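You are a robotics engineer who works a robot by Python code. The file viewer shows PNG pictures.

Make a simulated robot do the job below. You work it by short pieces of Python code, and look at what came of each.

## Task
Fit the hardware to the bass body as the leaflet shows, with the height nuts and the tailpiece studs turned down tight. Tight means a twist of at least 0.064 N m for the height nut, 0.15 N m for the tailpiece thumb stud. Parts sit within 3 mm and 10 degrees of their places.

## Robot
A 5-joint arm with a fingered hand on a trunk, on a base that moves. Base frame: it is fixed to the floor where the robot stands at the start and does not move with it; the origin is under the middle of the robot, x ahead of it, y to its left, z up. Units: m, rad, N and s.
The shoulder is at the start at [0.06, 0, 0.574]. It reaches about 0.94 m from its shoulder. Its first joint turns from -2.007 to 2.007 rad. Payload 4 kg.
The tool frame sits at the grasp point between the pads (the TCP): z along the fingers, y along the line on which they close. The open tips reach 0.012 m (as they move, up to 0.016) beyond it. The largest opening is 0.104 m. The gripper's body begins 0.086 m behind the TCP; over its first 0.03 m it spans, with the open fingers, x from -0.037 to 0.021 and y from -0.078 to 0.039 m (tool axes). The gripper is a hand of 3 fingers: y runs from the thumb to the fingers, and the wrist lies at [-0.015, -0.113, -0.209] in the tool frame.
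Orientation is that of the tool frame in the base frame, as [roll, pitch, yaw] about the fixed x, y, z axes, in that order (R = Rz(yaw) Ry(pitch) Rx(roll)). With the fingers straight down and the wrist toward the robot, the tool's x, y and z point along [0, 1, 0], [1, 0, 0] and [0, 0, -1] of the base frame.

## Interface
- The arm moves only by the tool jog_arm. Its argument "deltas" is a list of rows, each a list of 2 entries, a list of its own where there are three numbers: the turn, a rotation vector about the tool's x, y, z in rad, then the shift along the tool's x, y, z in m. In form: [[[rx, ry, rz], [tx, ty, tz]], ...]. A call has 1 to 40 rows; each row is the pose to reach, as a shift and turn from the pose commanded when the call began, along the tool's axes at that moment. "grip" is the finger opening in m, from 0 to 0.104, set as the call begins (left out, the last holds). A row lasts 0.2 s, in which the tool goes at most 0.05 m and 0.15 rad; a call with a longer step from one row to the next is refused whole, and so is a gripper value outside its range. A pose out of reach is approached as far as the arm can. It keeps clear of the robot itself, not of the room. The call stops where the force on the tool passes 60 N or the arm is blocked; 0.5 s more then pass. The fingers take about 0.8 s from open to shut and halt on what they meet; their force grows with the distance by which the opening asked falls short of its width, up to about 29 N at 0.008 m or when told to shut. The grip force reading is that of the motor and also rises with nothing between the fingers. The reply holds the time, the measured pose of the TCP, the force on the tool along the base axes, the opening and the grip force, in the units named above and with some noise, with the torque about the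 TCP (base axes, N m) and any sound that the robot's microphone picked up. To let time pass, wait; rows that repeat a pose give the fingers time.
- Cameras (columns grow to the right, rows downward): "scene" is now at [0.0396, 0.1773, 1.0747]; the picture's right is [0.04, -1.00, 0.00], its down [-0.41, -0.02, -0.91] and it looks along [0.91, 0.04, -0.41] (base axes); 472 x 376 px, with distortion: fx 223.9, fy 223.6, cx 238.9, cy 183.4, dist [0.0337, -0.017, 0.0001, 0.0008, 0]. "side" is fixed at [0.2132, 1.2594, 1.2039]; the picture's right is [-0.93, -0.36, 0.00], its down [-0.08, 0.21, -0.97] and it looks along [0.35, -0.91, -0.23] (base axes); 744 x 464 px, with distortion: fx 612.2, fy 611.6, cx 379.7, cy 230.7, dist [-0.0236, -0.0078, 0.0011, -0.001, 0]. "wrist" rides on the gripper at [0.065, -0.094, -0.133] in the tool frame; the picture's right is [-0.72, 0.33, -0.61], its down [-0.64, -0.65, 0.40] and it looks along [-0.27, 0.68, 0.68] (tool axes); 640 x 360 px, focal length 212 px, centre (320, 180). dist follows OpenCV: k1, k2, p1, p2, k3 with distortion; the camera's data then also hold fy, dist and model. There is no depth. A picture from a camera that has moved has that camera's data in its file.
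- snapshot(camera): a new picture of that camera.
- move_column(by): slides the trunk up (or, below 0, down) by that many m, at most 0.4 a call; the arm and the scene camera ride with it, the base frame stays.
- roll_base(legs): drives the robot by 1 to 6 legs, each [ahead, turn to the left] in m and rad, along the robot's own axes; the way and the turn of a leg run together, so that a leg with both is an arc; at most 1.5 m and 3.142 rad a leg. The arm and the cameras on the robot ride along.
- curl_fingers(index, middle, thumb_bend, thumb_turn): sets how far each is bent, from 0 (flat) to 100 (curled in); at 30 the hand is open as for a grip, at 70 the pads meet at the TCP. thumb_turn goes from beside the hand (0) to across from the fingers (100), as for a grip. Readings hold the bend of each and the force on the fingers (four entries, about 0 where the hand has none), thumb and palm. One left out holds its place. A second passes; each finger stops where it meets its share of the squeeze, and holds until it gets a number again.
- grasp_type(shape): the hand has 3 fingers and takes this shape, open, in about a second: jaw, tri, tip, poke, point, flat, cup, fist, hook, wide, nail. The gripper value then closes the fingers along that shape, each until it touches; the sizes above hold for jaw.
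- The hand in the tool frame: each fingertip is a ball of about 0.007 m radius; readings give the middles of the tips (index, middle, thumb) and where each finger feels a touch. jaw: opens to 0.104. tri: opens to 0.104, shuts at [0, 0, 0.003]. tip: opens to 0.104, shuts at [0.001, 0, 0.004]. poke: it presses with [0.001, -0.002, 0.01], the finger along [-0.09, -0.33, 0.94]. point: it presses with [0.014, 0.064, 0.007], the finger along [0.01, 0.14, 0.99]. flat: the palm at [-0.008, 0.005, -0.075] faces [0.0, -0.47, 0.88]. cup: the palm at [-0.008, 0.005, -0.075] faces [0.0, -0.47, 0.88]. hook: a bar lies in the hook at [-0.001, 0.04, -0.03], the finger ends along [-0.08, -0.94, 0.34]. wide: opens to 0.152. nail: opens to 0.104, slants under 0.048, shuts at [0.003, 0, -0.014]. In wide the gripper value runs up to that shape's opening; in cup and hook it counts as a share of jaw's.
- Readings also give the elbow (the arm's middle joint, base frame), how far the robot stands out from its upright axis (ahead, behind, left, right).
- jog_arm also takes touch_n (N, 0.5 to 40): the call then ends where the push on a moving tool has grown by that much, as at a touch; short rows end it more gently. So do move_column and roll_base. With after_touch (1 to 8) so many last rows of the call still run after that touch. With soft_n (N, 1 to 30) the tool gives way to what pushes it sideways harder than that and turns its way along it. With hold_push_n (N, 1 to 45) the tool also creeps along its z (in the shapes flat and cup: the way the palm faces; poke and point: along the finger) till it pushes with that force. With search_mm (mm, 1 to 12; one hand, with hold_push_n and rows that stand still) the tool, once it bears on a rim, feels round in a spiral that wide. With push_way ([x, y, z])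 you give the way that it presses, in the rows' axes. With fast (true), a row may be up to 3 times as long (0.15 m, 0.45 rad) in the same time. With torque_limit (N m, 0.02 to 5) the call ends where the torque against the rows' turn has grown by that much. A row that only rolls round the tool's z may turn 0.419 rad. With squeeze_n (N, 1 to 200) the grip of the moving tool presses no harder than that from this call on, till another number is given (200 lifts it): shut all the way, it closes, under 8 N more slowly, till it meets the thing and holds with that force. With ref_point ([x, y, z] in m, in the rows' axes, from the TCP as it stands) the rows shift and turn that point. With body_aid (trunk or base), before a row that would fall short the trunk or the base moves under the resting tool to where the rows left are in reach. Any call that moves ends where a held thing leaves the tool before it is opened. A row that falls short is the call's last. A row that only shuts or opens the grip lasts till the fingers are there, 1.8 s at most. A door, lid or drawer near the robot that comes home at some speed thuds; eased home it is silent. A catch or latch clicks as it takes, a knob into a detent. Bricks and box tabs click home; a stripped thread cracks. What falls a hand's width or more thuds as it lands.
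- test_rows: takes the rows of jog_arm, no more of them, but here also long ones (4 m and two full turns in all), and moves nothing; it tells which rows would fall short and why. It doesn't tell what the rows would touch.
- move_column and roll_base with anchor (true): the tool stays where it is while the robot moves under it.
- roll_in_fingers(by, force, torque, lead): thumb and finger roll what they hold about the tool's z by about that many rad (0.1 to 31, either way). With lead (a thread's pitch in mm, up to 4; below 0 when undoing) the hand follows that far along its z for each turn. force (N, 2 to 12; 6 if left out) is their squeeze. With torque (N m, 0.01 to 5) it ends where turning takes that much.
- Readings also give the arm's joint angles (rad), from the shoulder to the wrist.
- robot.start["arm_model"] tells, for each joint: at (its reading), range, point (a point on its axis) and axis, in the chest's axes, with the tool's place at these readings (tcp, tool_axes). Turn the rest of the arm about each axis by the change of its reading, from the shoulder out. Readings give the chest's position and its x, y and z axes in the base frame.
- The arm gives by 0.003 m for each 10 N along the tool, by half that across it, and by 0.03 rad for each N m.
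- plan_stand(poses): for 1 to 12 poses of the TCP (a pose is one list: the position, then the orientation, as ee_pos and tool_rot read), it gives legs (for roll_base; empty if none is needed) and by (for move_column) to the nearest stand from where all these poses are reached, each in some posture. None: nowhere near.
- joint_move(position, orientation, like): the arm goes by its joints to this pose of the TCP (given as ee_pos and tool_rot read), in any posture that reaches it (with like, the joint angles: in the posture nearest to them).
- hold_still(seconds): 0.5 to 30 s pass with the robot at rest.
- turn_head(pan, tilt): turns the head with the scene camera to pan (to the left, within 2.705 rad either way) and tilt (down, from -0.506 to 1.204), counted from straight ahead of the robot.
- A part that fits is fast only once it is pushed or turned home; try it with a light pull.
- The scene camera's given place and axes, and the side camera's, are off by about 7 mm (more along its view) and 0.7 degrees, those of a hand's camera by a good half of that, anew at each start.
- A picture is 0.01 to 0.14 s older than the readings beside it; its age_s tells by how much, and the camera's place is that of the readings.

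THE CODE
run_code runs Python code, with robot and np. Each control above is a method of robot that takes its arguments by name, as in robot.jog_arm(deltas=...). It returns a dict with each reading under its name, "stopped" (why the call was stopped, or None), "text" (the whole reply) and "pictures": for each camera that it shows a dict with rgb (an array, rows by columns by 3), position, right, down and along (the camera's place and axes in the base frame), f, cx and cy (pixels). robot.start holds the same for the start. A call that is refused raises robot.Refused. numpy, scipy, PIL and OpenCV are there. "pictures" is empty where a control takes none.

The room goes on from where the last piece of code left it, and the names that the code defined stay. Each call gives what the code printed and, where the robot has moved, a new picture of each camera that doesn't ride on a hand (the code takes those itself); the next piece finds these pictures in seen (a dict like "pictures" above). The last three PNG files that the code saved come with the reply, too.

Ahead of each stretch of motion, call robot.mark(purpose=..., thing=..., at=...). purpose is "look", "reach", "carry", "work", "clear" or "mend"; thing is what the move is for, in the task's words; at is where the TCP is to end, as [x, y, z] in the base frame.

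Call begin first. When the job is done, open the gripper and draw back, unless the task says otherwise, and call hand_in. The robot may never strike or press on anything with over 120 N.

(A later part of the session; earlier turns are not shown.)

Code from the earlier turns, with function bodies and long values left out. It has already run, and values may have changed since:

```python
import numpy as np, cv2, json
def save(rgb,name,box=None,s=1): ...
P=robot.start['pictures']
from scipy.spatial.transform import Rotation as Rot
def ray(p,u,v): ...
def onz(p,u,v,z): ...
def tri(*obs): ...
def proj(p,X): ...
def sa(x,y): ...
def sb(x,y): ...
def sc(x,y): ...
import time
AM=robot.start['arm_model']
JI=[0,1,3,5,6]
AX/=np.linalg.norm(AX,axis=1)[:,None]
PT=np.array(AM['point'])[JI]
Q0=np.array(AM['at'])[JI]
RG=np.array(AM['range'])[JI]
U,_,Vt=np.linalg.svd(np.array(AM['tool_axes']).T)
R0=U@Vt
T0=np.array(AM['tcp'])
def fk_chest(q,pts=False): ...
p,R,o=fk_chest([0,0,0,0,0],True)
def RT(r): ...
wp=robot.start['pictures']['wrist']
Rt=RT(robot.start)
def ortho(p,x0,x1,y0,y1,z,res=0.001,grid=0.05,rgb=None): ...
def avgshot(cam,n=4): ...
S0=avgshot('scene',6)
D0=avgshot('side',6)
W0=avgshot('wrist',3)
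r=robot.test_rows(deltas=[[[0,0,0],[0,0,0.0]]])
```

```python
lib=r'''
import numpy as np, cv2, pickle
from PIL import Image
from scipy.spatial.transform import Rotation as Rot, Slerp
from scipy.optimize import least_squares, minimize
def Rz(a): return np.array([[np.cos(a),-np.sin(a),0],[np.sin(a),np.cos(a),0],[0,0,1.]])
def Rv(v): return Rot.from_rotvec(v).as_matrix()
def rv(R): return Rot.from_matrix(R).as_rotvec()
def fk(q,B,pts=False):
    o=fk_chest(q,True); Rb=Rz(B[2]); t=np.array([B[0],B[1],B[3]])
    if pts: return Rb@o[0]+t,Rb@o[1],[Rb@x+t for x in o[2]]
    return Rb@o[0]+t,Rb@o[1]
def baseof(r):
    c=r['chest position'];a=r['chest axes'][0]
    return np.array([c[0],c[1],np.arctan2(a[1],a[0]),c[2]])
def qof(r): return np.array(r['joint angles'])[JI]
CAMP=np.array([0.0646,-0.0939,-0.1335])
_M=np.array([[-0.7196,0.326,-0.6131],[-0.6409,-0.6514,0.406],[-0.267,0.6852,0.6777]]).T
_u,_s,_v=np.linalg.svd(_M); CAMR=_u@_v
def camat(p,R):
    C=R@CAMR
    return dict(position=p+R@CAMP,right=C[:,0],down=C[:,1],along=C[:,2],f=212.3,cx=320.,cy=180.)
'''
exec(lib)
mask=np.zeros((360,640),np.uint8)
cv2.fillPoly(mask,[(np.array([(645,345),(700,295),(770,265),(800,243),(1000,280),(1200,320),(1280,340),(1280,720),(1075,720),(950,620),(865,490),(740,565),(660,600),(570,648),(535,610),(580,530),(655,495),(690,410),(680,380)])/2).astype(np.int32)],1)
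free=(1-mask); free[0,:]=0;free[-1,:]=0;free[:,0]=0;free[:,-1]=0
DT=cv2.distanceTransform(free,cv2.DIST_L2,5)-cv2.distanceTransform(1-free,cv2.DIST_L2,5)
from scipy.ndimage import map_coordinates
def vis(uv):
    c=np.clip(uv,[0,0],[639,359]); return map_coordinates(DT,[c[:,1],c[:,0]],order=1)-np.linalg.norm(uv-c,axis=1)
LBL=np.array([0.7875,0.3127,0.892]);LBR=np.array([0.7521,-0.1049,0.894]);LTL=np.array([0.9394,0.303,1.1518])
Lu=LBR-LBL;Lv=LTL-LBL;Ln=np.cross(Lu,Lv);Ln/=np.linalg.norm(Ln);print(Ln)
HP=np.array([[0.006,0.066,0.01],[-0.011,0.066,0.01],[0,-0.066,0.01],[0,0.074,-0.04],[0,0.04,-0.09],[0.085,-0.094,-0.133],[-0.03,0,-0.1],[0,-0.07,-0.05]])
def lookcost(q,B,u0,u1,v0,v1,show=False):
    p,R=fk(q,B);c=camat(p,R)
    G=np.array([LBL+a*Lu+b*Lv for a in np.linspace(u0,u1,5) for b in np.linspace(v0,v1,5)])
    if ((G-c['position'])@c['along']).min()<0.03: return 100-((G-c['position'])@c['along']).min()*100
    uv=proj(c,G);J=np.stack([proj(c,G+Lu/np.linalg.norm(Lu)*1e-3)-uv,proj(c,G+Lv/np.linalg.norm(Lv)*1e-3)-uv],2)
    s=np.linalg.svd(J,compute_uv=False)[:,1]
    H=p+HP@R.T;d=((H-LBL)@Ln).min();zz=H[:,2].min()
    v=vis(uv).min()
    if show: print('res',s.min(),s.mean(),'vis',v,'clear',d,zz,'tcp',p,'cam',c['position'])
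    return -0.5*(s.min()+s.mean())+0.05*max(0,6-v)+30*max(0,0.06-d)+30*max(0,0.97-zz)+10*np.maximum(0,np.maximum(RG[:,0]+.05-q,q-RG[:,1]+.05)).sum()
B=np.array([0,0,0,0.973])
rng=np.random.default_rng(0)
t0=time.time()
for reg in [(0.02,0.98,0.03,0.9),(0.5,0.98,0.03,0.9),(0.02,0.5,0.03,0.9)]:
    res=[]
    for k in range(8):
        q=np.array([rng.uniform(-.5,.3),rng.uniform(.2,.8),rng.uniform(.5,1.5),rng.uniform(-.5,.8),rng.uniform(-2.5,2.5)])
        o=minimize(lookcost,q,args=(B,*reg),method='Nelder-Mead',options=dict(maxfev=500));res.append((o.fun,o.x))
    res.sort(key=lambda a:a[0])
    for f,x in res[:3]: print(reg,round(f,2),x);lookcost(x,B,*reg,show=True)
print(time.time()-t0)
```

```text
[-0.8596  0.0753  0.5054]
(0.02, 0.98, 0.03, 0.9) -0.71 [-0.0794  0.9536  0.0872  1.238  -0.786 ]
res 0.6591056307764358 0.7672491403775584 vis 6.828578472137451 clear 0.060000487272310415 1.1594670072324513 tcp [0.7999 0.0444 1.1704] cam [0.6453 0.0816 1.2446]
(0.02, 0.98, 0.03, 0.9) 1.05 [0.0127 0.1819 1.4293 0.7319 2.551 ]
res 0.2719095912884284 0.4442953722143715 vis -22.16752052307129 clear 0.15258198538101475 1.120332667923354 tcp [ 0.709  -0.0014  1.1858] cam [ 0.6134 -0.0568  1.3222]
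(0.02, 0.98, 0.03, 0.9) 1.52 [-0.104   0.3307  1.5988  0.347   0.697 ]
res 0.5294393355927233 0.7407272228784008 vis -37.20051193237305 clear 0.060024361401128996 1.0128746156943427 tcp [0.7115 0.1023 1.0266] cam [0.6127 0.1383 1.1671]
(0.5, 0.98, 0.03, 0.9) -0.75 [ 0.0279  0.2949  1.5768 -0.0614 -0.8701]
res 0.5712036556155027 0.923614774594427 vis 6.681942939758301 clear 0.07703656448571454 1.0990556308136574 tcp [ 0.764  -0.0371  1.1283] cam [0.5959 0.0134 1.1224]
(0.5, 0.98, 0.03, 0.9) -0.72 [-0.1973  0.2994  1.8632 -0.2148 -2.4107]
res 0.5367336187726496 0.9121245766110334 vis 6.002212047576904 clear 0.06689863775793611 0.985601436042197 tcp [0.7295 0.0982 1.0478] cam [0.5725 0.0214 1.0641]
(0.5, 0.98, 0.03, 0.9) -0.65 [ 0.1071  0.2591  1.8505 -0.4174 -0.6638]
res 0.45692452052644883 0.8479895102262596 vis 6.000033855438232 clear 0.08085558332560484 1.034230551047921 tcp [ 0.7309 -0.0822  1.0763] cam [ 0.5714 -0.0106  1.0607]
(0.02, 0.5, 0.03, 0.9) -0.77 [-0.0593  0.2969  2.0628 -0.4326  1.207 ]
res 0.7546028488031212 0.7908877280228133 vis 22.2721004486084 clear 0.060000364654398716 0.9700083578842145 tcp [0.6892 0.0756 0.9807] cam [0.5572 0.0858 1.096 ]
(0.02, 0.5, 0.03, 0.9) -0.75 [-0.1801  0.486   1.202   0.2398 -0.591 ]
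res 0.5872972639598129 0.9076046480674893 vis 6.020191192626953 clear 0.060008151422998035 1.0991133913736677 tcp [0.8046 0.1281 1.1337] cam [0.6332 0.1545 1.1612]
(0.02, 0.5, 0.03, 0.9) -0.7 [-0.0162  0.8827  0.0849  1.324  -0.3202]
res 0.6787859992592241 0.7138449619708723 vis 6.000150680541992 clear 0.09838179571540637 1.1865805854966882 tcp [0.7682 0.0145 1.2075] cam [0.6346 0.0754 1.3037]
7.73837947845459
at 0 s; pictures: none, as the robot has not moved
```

```python
lib2=r'''
LOG=[];SHOTS=[]
ST={'r':robot.start}
def upd(r,show=True):
    if 'ee_pos' in r: ST['r']=r; LOG.append({k:v for k,v in r.items() if k!='pictures'})
    if show: brief(r)
    return r
KNOWN=('t','ee_pos','tool_rot','contact_force','torque','finger_gap','grip_force','shape','bend','finger forces','fingertips','joint angles','elbow','trunk travel left (down, up)','robot x, y, heading','stands out','chest position','chest axes','head pan, tilt')
def brief(r):
    extra=[l for l in r['text'].split('\n') if l.split(':')[0] not in KNOWN]
    if 'ee_pos' in r:
        print('t',r['t'],'p',r['ee_pos'],'rot',r['tool_rot'],'F',r['contact_force'],'T',r['torque'],'gap',r['finger_gap'],'gf',r['grip_force'],'q',qof(r),'B',baseof(r))
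    if extra: print('   >>',' | '.join(extra))
def cur(): return np.array(ST['r']['ee_pos']),RT(ST['r'])
def eul(R): return Rot.from_matrix(R).as_euler('xyz')
def mark(purpose,thing,at): robot.mark(purpose=purpose,thing=thing,at=[float(round(x,4)) for x in at])
def shot(cam='wrist',n=3,tag=''):
    p=avgshot(cam,n); p['cam']=cam;p['tag']=tag;p['state']={k:v for k,v in ST['r'].items() if k not in('pictures','text')}
    p['rgb']=p['rgb'].astype(np.float32); p['id']=len(SHOTS); SHOTS.append(p); return p
'''
exec(lib2)
mark('look','leaflet',[0.176,0.377,1.42])
r=upd(robot.move_column(by=0.4))
r=upd(robot.turn_head(pan=0.25,tilt=0.85))
s=shot('scene',4);d=shot('side',4);w=shot('wrist',3)
save(s['rgb'],'a.png',None,3);save(d['rgb'],'b.png',(500,0,744,464),2.3);save(w['rgb'],'c.png',None,2)
```

```text
t 5.3 p [0.1751, 0.3765, 1.4206] rot [2.646, -0.039, 2.785] F [-0.9, -0.1, 0.1] T [0.01, -0.02, 0.0] gap 0.1037 gf 0.0 q [-1.232 -0.307  1.232  1.072  0.044] B [-0.      0.      0.      0.9723]
t 6.6 p [0.1752, 0.3766, 1.4209] rot [2.646, -0.039, 2.785] F [-0.6, -0.3, -0.4] T [0.02, -0.02, -0.03] gap 0.1037 gf 0.1 q [-1.232 -0.305  1.23   1.072  0.044] B [-0.      0.      0.      0.9724]
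at 7 s; pictures: scene, side, a.png, b.png, c.png
```

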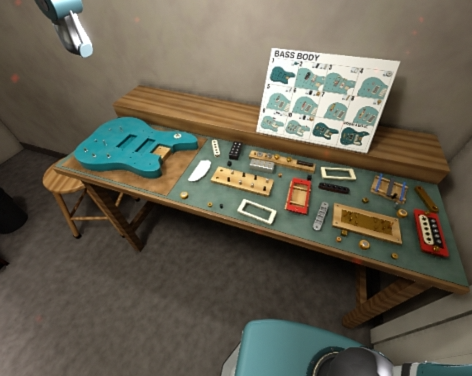

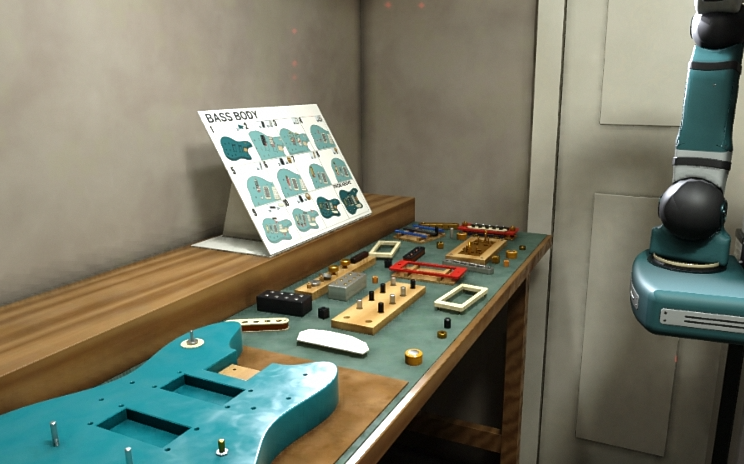

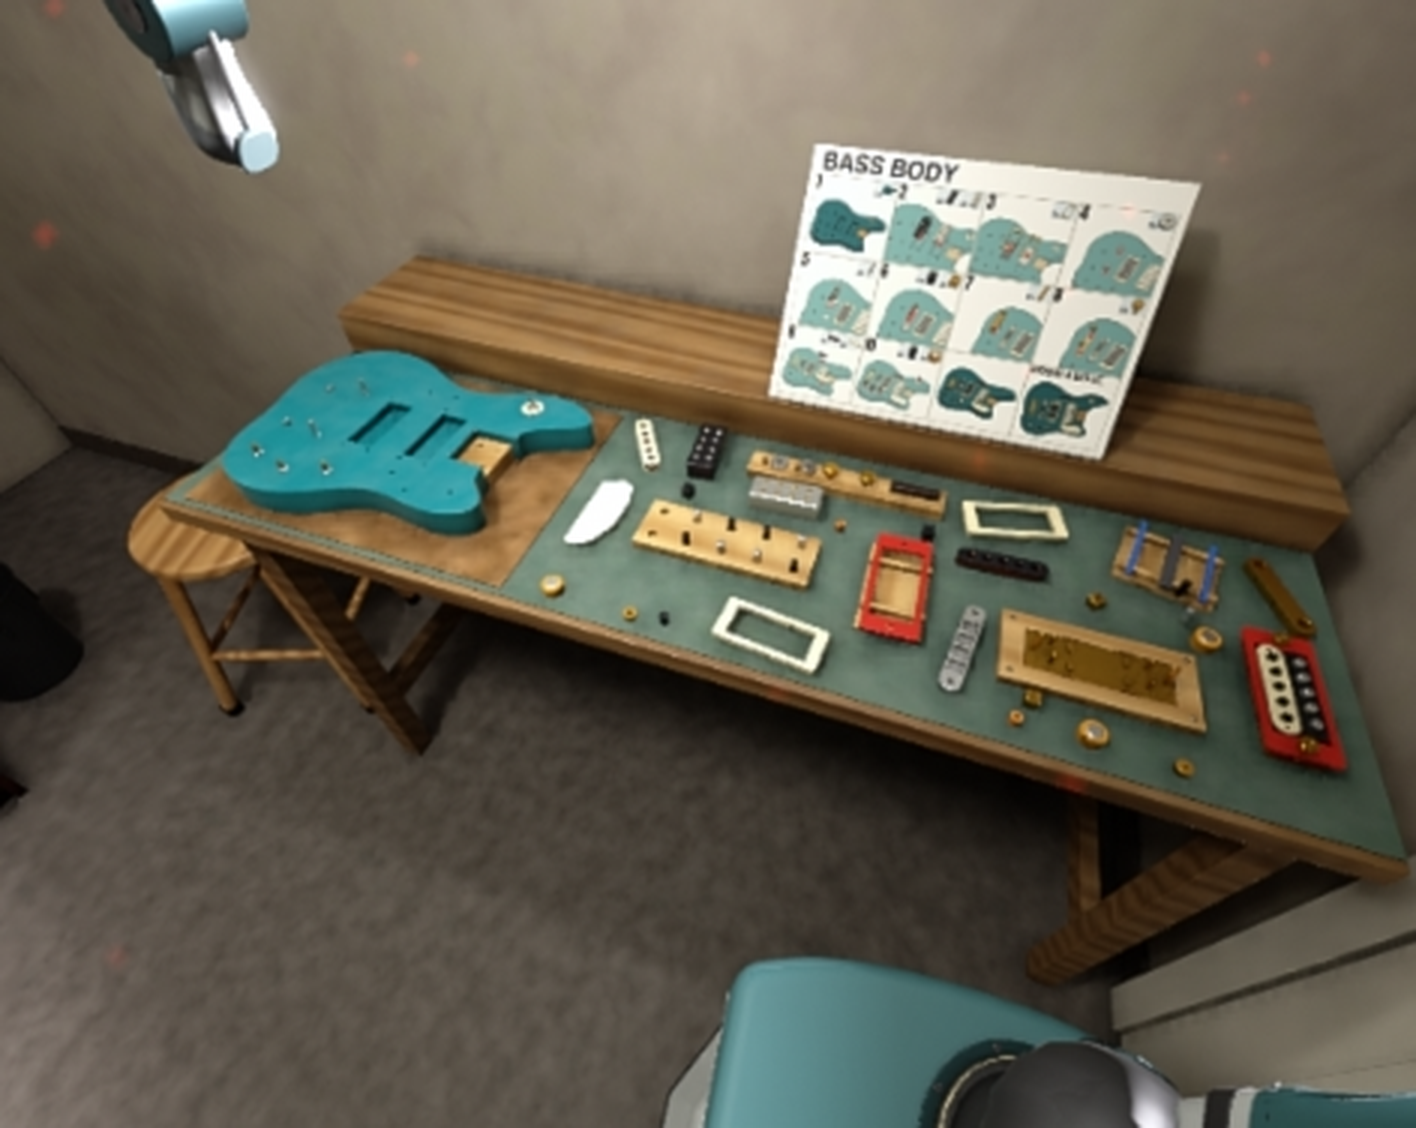

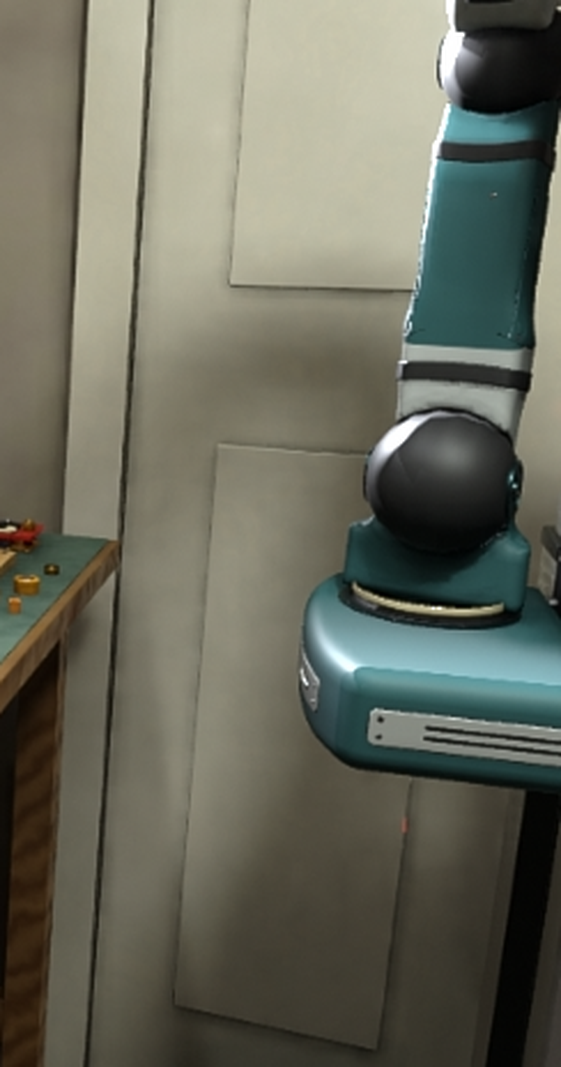

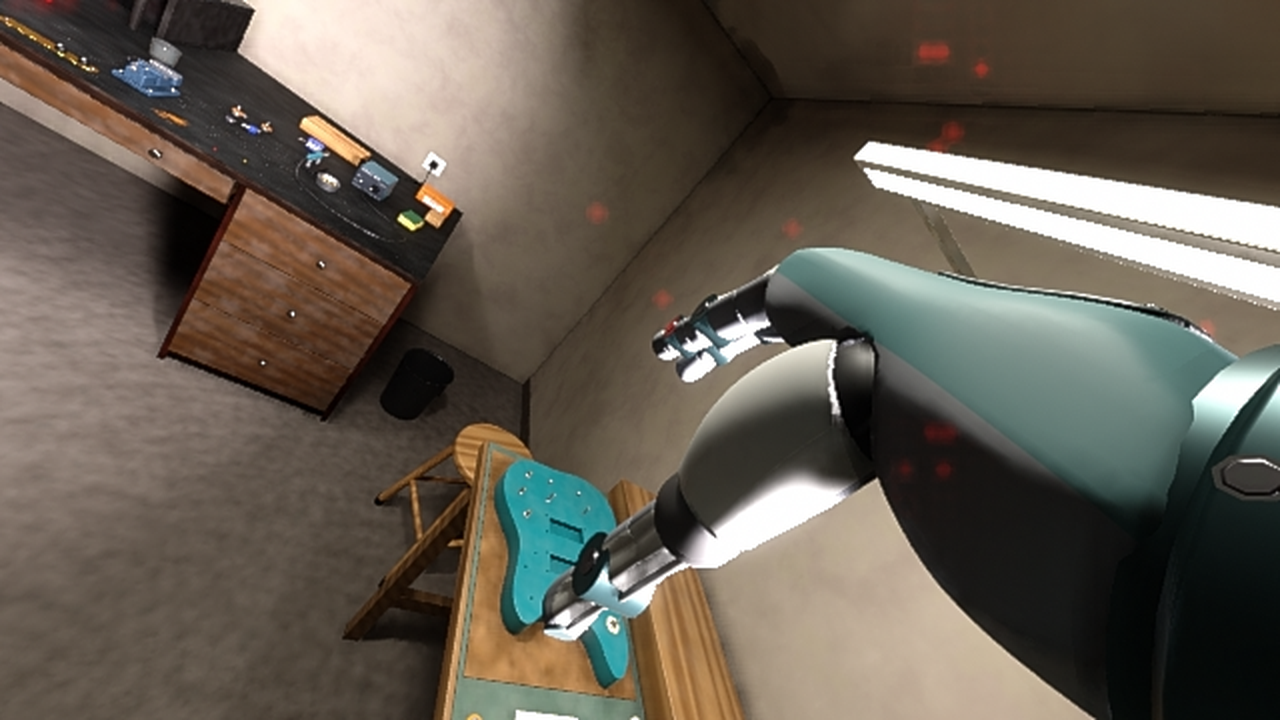

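```python
lib3=r'''
def rows_from(poses,p0,R0_):
    return [[[float(x) for x in rv(R0_.T@R)],[float(x) for x in R0_.T@(p-p0)]] for p,R in poses]
def retime(path,vmax=0.04,wmax=0.12,amax=0.35,vend=None,nmax=40):
    """path: dense list of (p,R[,speed factor]); returns poses spaced as rows with eased start and end"""
    P_=np.array([a[0] for a in path]); 
    dp=np.linalg.norm(np.diff(P_,axis=0),axis=1); dr=np.array([np.linalg.norm(rv(path[i][1].T@path[i+1][1])) for i in range(len(path)-1)])
    ds=np.maximum(dp/vmax,dr/wmax)+1e-9; s=np.r_[0,np.cumsum(ds)]; L=s[-1]
    sm=(s[1:]+s[:-1])/2
    v=np.minimum(1,np.minimum(np.sqrt(2*amax*sm+0.02),np.sqrt(2*amax*0.7*(L-sm)+0.01)))
    f=np.array([a[2] if len(a)>2 else 1 for a in path[1:]]); v=np.minimum(v,f)
    t=np.r_[0,np.cumsum(ds/v)]; n=max(1,int(np.ceil(t[-1])))
    out=[]
    for tt in np.linspace(0,t[-1],n+1)[1:]:
        i=min(np.searchsorted(t,tt,side='right')-1,len(path)-2); a=(tt-t[i])/(t[i+1]-t[i])
        out.append((P_[i]*(1-a)+P_[i+1]*a,path[i][1]@Rv(a*rv(path[i][1].T@path[i+1][1]))))
    return out
def jpath(qs,B,n=120):
    from scipy.interpolate import PchipInterpolator
    qs=np.array(qs); d=np.r_[0,np.cumsum(np.linalg.norm(np.diff(qs,axis=0),axis=1)+1e-6)]
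    f=PchipInterpolator(d,qs,axis=0)
    return [fk(f(x),B) for x in np.linspace(0,d[-1],n)]
def run(poses,test=False,ref=None,show=True,**kw):
    p0,R0_=ref if ref is not None else cur()
    rows=rows_from(poses,p0,R0_)
    if test:
        t=robot.test_rows(deltas=rows); print(len(rows),t['text']); return t
    r=upd(robot.jog_arm(deltas=rows,**kw),show)
    p,R=cur()
    if show: print('   err mm',(p-poses[-1][0])*1e3,'rot deg',np.degrees(rv(R@poses[-1][1].T)))
    return r
'''
exec(lib3)
B=baseof(ST['r']);q=qof(ST['r'])
print(fk(q,B)[0]-cur()[0],rv(fk(q,B)[1]@cur()[1].T))
best={}
for reg in [(0.5,0.98,0.03,0.88),(0.02,0.5,0.03,0.88),(0.25,0.75,0.03,0.88)]:
    res=[]
    for k in range(14):
        q=np.array([rng.uniform(-.4,.2),rng.uniform(.2,.8),rng.uniform(.8,1.9),rng.uniform(-.5,.8),rng.uniform(-1.5,1.5)])
        o=minimize(lookcost,q,args=(B,*reg),method='Nelder-Mead',options=dict(maxfev=900));res.append((o.fun,o.x))
    res.sort(key=lambda a:a[0]);best[reg]=res
    for f,x in res[:4]: print(reg,round(f,2),x);lookcost(x,B,*reg,show=True)
print('lamp',tri((SHOTS[2],432,75),(W0,592,85)))
```

```text
[0.0003 0.0008 0.001 ] [ 0.0031  0.     -0.0006]
(0.5, 0.98, 0.03, 0.88) -0.83 [ 0.0286  0.5874  0.8021  0.7162 -0.8626]
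res 0.741369586823649 0.9106647944147993 vis 6.001677989959717 clear 0.06000066508839492 1.168620935456534 tcp [ 0.8054 -0.0385  1.1853] cam [0.6433 0.0123 1.2292]
(0.5, 0.98, 0.03, 0.88) -0.79 [0.1605 0.2552 1.8834 0.0366 0.9234]
res 0.6661644397176031 0.9159015529628688 vis 6.009116172790527 clear 0.06000040600543917 0.9796803730795245 tcp [ 0.6872 -0.064   0.9908] cam [ 0.591  -0.0133  1.1286]
(0.5, 0.98, 0.03, 0.88) -0.78 [0.1709 0.3861 1.3114 0.4648 0.1306]
res 0.6900665240334849 0.8743231308656771 vis 6.899845600128174 clear 0.06000018849938151 1.0757075085482908 tcp [ 0.7491 -0.0992  1.1063] cam [ 0.634  -0.0151  1.2087]
(0.5, 0.98, 0.03, 0.88) -0.76 [ 0.1015  0.7041  0.5434  0.9879 -0.4215]
res 0.7089141623040821 0.8187155525073851 vis 6.001819133758545 clear 0.06000051247635409 1.1569865624350468 tcp [ 0.7903 -0.0752  1.1796] cam [ 0.6556 -0.      1.2633]
(0.02, 0.5, 0.03, 0.88) -0.8 [ 0.0039  0.2809  2.0108 -0.3829  1.0185]
res 0.7428955622699172 0.8492247365457338 vis 5.9999847412109375 clear 0.06000116181572537 0.9802489804380028 tcp [0.7014 0.0353 0.9988] cam [0.5668 0.0651 1.1074]
(0.02, 0.5, 0.03, 0.88) -0.79 [-0.1194  0.5158  1.0349  0.5228 -0.0602]
res 0.7376791555083886 0.8448617200310258 vis 6.02822208404541 clear 0.06002850877882527 1.1126046240851075 tcp [0.7958 0.1011 1.1487] cam [0.6468 0.1485 1.2286]
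(0.02, 0.5, 0.03, 0.88) -0.78 [-0.0442  0.2877  2.0524 -0.3977  1.1511]
res 0.7618417269036107 0.8079714860411816 vis 23.394716262817383 clear 0.06000475766768093 0.9706657235518966 tcp [0.6897 0.0661 0.9814] cam [0.5591 0.0818 1.0977]
(0.02, 0.5, 0.03, 0.88) -0.78 [-0.0219  0.2858  1.7078  0.2085  0.7616]
res 0.69924431664597 0.869336153018261 vis 6.002140998840332 clear 0.06000002453058025 1.009448075524408 tcp [0.7105 0.0494 1.025 ] cam [0.6065 0.0902 1.1604]
(0.25, 0.75, 0.03, 0.88) -0.8 [ 0.0426  0.6288  0.7112  0.8958 -0.4773]
res 0.7536923947583436 0.842754774848991 vis 6.012727737426758 clear 0.06000195072495883 1.1455723539224718 tcp [ 0.7874 -0.034   1.167 ] cam [0.6463 0.0319 1.2481]
(0.25, 0.75, 0.03, 0.88) -0.78 [0.0423 0.448  1.1381 0.5414 0.2551]
res 0.720381962859446 0.8471132050689251 vis 6.010580539703369 clear 0.059999990274591734 1.1124495161210113 tcp [ 0.78   -0.0071  1.1439] cam [0.6556 0.0594 1.2484]
(0.25, 0.75, 0.03, 0.88) -0.73 [0.     0.2657 1.7997 0.166  1.3166]
res 0.6134230366540985 0.8387551449861881 vis 6.000359535217285 clear 0.060004845468976005 0.9863536418060965 tcp [0.7045 0.0377 1.0148] cam [0.6148 0.0488 1.1653]
(0.25, 0.75, 0.03, 0.88) -0.72 [0.0397 0.3216 1.5569 0.4902 0.8848]
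res 0.5708506531536718 0.8610812732006303 vis 6.022921085357666 clear 0.0600012402008629 1.0153676854754277 tcp [0.7097 0.0109 1.0348] cam [0.6355 0.0506 1.1889]
lamp (array([0.3536, 0.491 , 1.4871]), [0.1558, 0.1558])
at 7 s; pictures: none, as the robot has not moved
```

```python
B=baseof(ST['r']);q=qof(ST['r'])
q1=np.array([0.1709,0.3861,1.3114,0.4648,0.1306])
path=jpath([q,[-0.45,-0.05,1.35,0.85,0.08],q1],B)
print(min((((p+HP@R.T)-LBL)@Ln).min() for p,R in path),min((p+HP@R.T)[:,2].min() for p,R in path))
poses=retime(path,0.046,0.14)
t=run(poses,test=True)
if 'every row' in t['text']:
    mark('look','leaflet',poses[-1][0]); r=run(poses)
    w=shot('wrist',6,'leafR');save(w['rgb'],'a.png',None,2)
    def leafrect(p,res=0.0003):
        a=np.arange(-0.02,0.44,res);b=np.arange(0.32,-0.02,-res)
        A_,B_=np.meshgrid(a,b);W=LBL+A_.reshape(-1,1)*Lu/np.linalg.norm(Lu)+B_.reshape(-1,1)*Lv/np.linalg.norm(Lv)
        uv=proj(p,W).astype(np.float32)
        return np.clip(cv2.remap(p['rgb'].astype(np.float32),uv[:,0].reshape(A_.shape),uv[:,1].reshape(A_.shape),cv2.INTER_LANCZOS4),0,255)
    save(leafrect(w),'b.png')
```

```text
0.060002626946054474 1.075717510641696
22 every row is in reach
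fingertips at the last pose, as now bent (base frame): [[0.805, -0.108, 1.123], [0.802, -0.124, 1.121], [0.697, -0.083, 1.086]]
t 11.5 p [0.7494, -0.0965, 1.1066] rot [2.816, -0.112, 1.33] F [0.1, 0.0, -0.3] T [0.02, 0.01, -0.03] gap 0.1037 gf 0.1 q [0.168 0.386 1.307 0.471 0.136] B [-0.      0.      0.      0.9724]
   >> joints allow a turn about the tool's z of: [0.0, 0.0]
   err mm [0.2825 2.7451 0.2458] rot deg [0.2523 0.1668 0.2108]
at 11 s; pictures: scene, side, a.png, b.png
```

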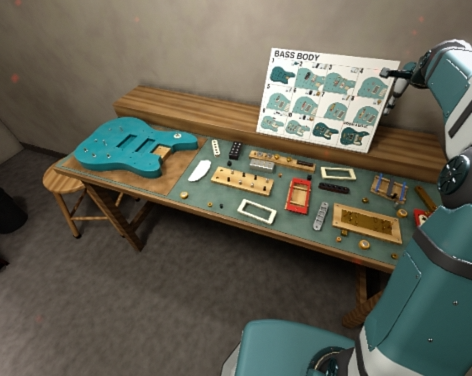

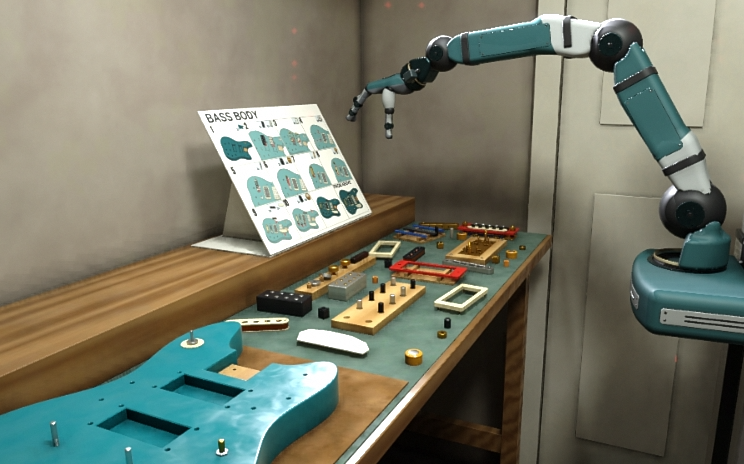

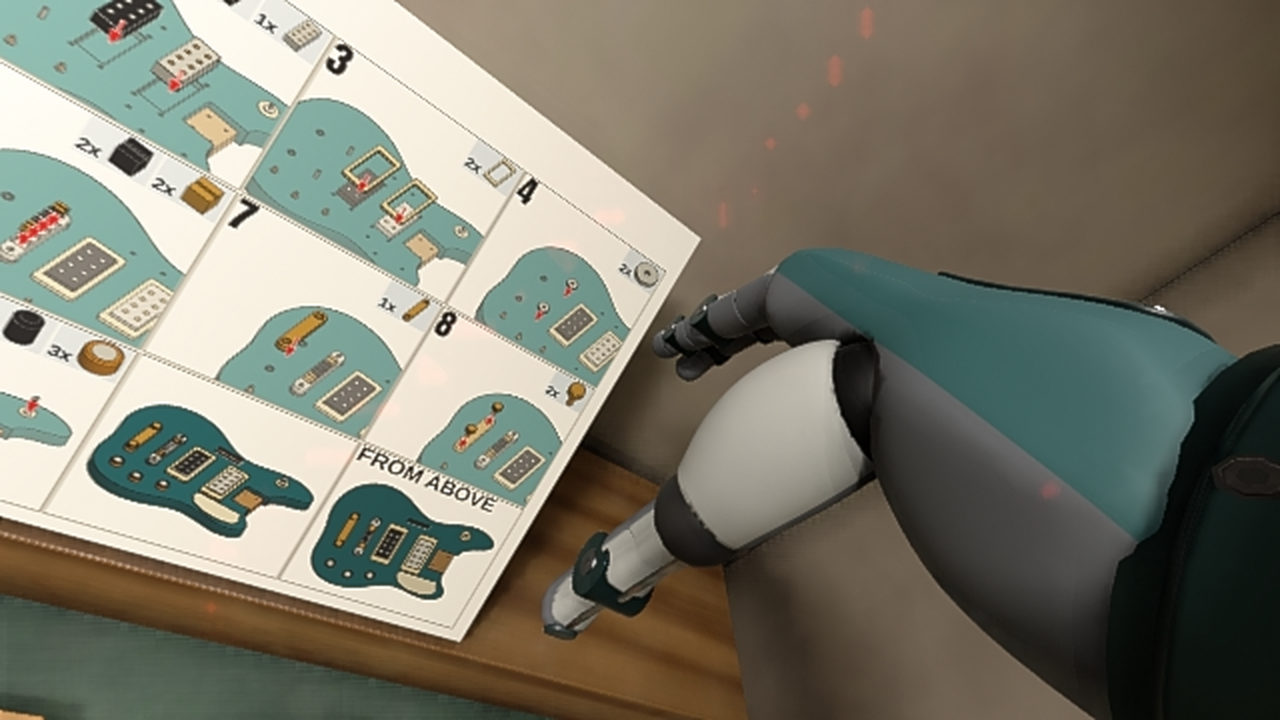

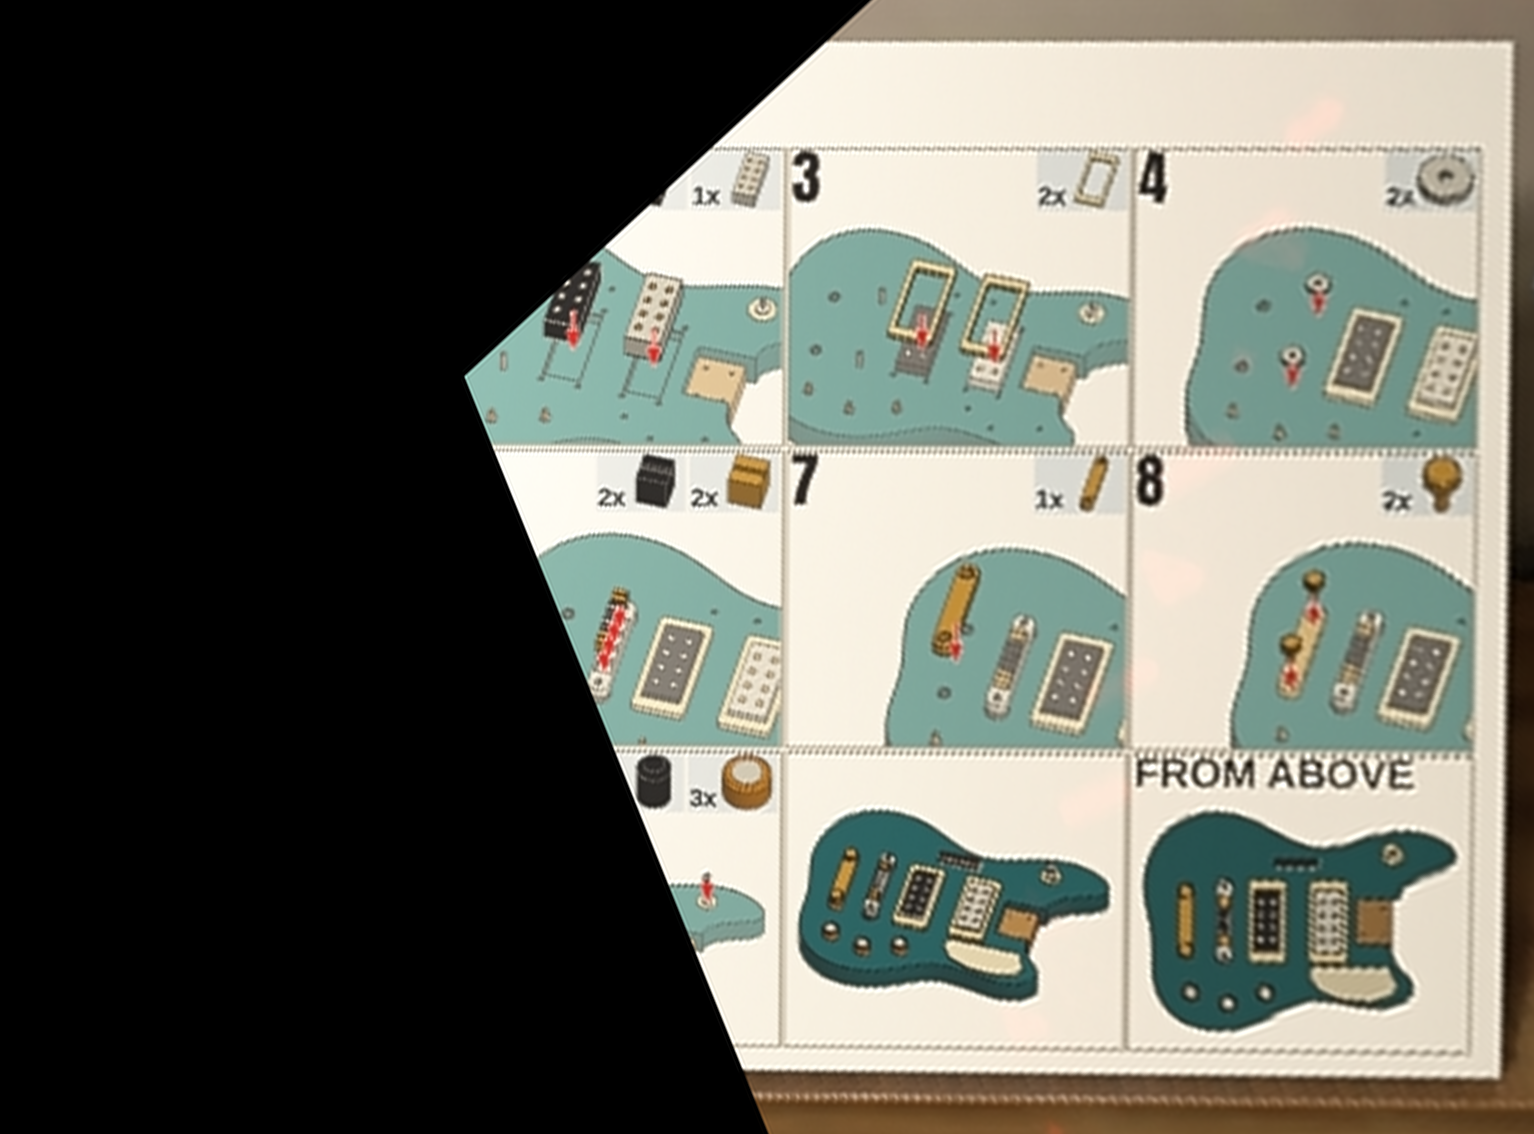

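```python
B=baseof(ST['r']);q=qof(ST['r'])
q2=np.array([-0.1194,0.5158,1.0349,0.5228,-0.0602])
path=jpath([q,q2],B)
print(min((((p+HP@R.T)-LBL)@Ln).min() for p,R in path))
poses=retime(path,0.046,0.14)
mark('look','leaflet',poses[-1][0]); r=run(poses)
w=shot('wrist',6,'leafL');save(w['rgb'],'a.png',None,2)
save(leafrect(w),'b.png')
L1=leafrect(SHOTS[3],0.0001)
save(L1,'c.png',(1500,1350,4500,3200),0.55)
```

```text
0.05265986262059547
t 13.6 p [0.7968, 0.0987, 1.1485] rot [2.717, 0.054, 1.714] F [-0.8, 0.1, -0.1] T [-0.01, 0.02, 0.0] gap 0.1037 gf 0.1 q [-0.115  0.515  1.035  0.522 -0.061] B [-0.     -0.0001  0.      0.9724]
   >> joints allow a turn about the tool's z of: [0.0, 0.0]
   err mm [ 1.0345 -2.4373 -0.1655] rot deg [-0.0519 -0.1838 -0.2879]
at 14 s; pictures: scene, side, a.png, b.png, c.png
```

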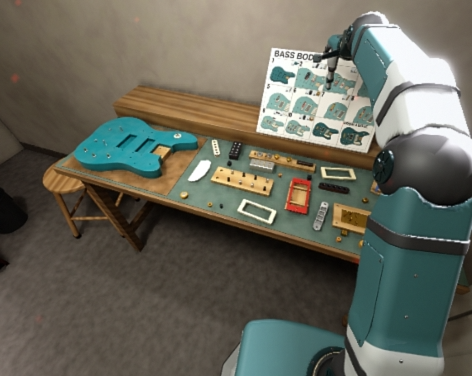

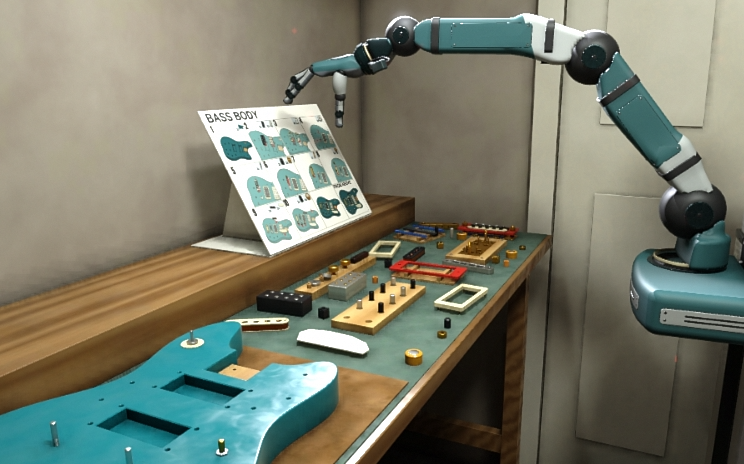

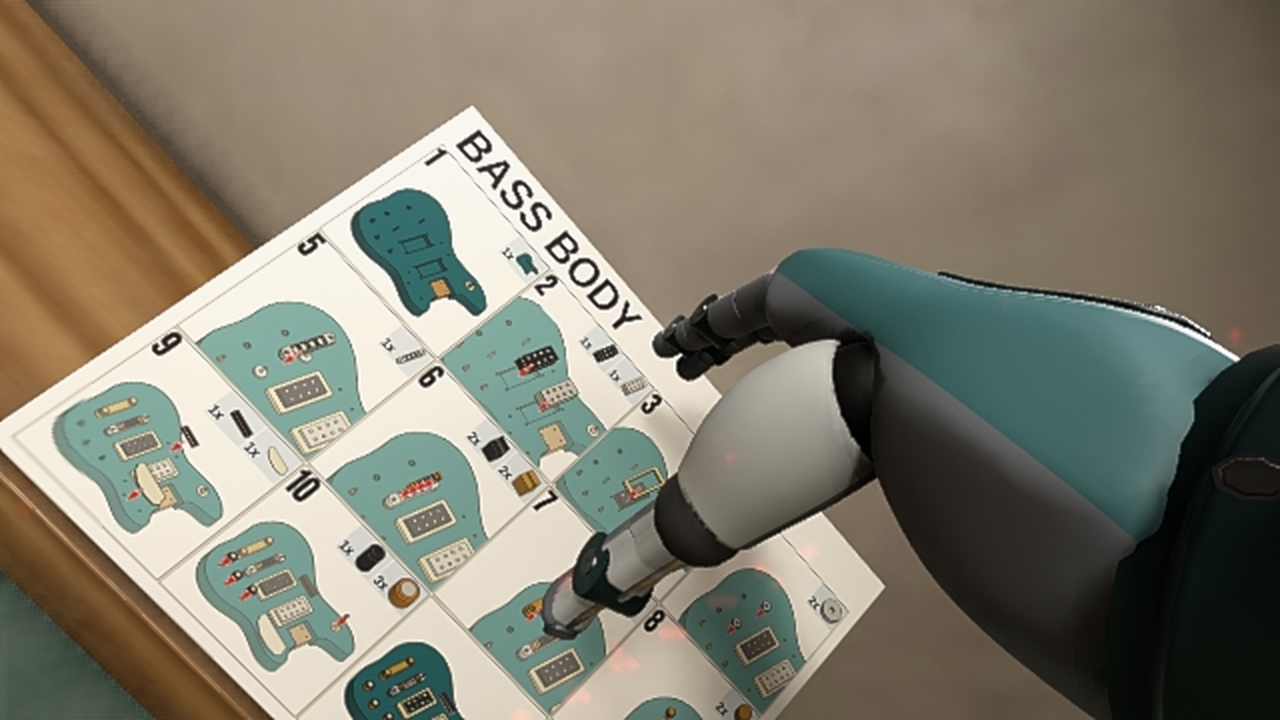

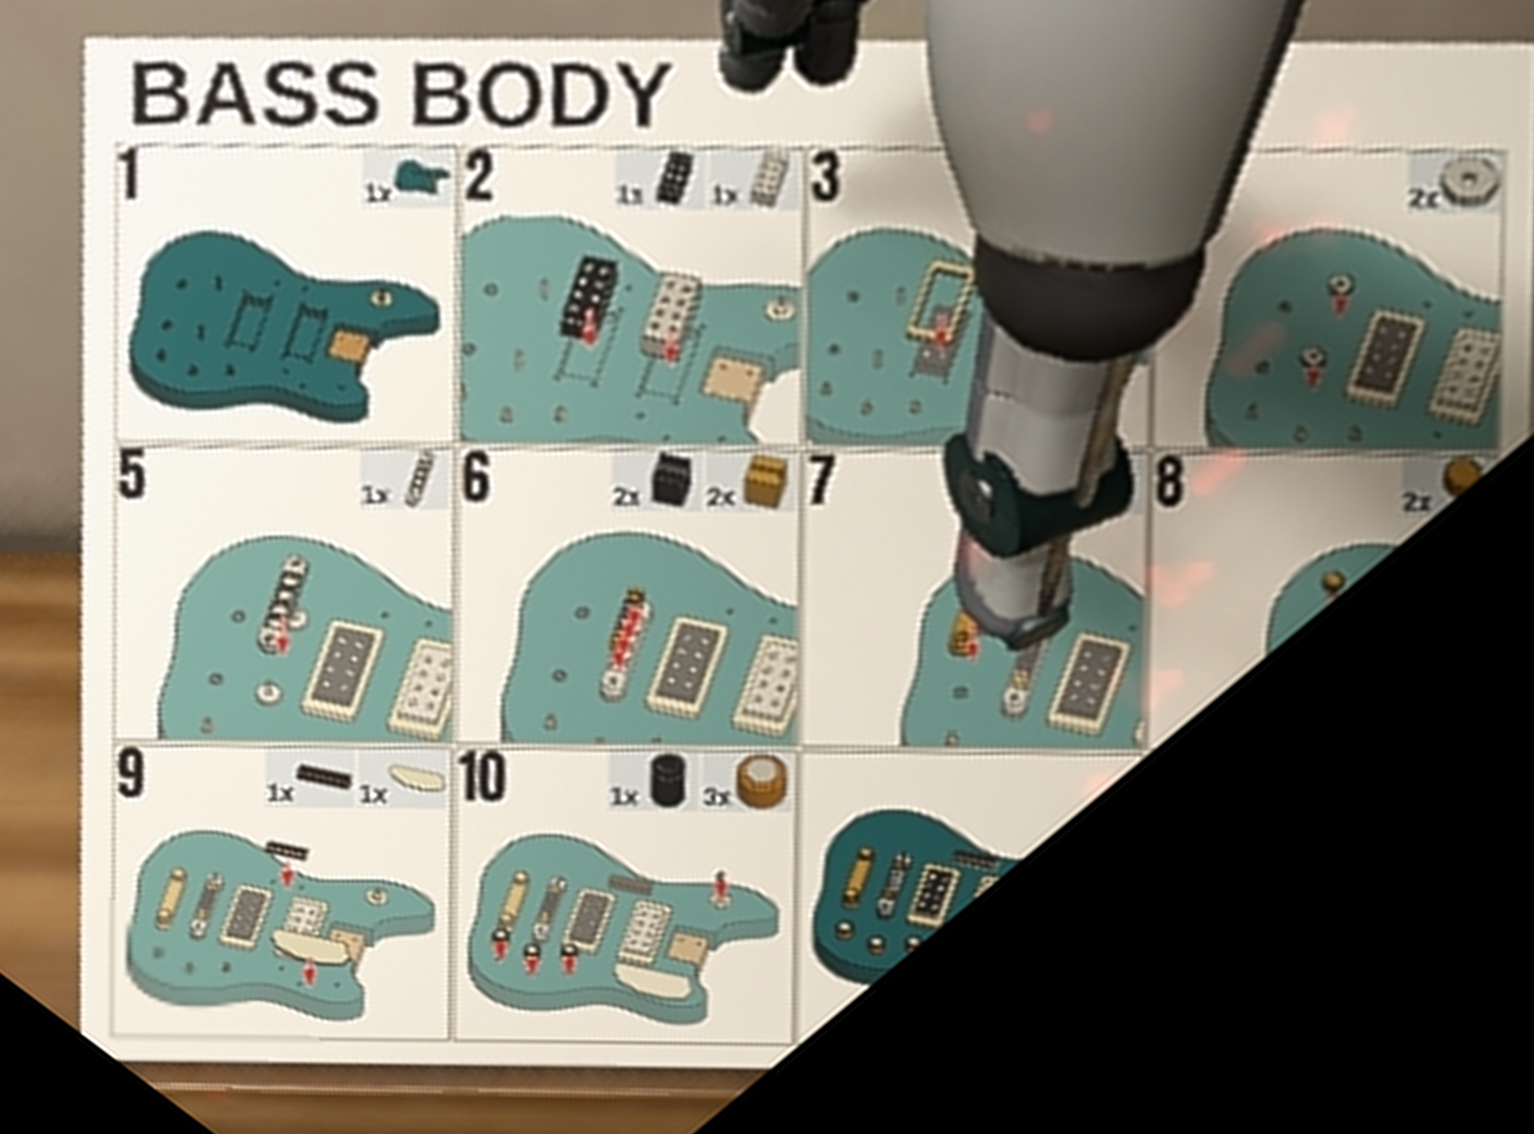

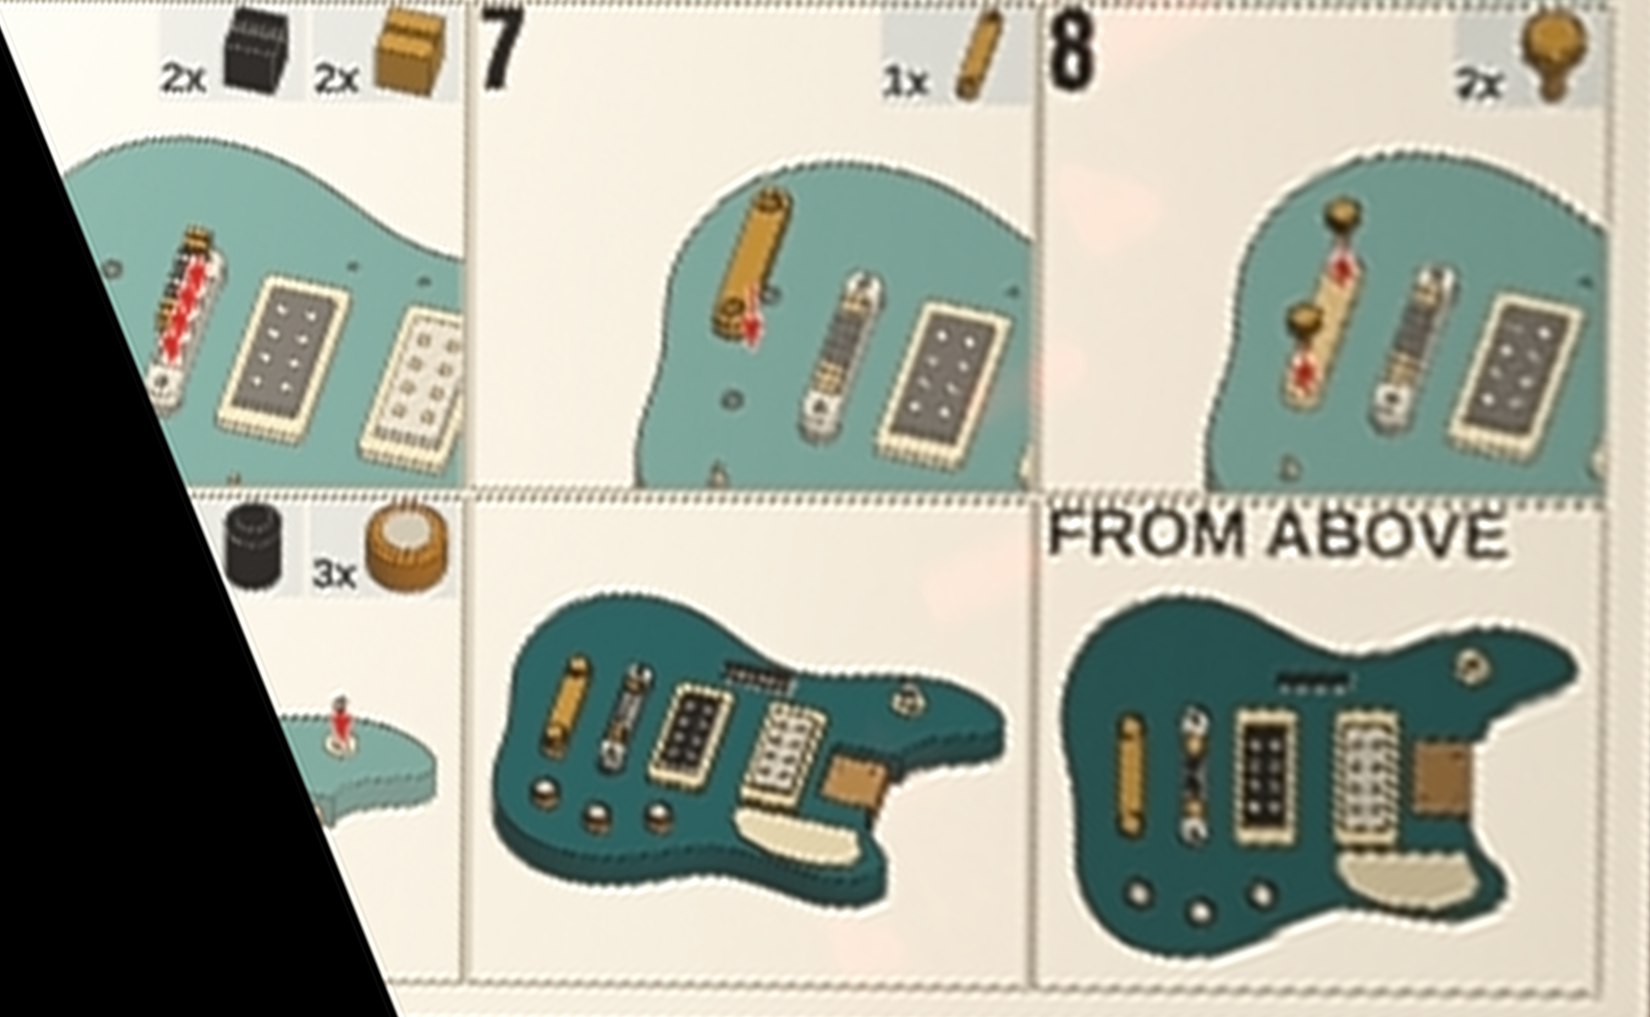

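```python
for s in SHOTS[2:]:
    st=s['state'];R=RT(st);c=camat(np.array(st['ee_pos']),R)
    print(s['tag'],(s['position']-c['position'])*1e3,np.degrees(rv(np.array([s['right'],s['down'],s['along']]).T@np.array([c['right'],c['down'],c['along']]))))
ps=[robot.snapshot(camera='wrist')['pictures']['wrist'] for i in range(5)]
print([p['position'] for p in ps],[p['along'] for p in ps])
S1=SHOTS[0]
save(ortho(S1,0.3,0.85,-0.4,0.6,0.825,0.0006),'a.png'); save(ortho(S1,0.35,0.9,0.5,1.15,0.86,0.0006),'b.png')
L2=leafrect(SHOTS[4],0.0001)
save(L2,'c.png',(300,1350,2500,3200),0.7)
```

```text
[-0.372   1.7558 -0.1472] [ 0.1871 -0.0633  0.012 ]
leafR [-0.8679  1.1257 -0.066 ] [-0.024   0.0291 -0.2594]
leafL [-0.2362 -0.718  -0.4564] [ 0.0195  0.2079 -0.0335]
[array([0.6476, 0.1462, 1.2274]), array([0.6476, 0.1462, 1.2274]), array([0.6476, 0.1462, 1.2274]), array([0.6476, 0.1462, 1.2274]), array([0.6476, 0.1462, 1.2274])] [array([ 0.9337, -0.1533, -0.3238]), array([ 0.9337, -0.1533, -0.3238]), array([ 0.9337, -0.1533, -0.3238]), array([ 0.9337, -0.1533, -0.3238]), array([ 0.9337, -0.1533, -0.3238])]
at 14 s; pictures: a.png, b.png, c.png
```

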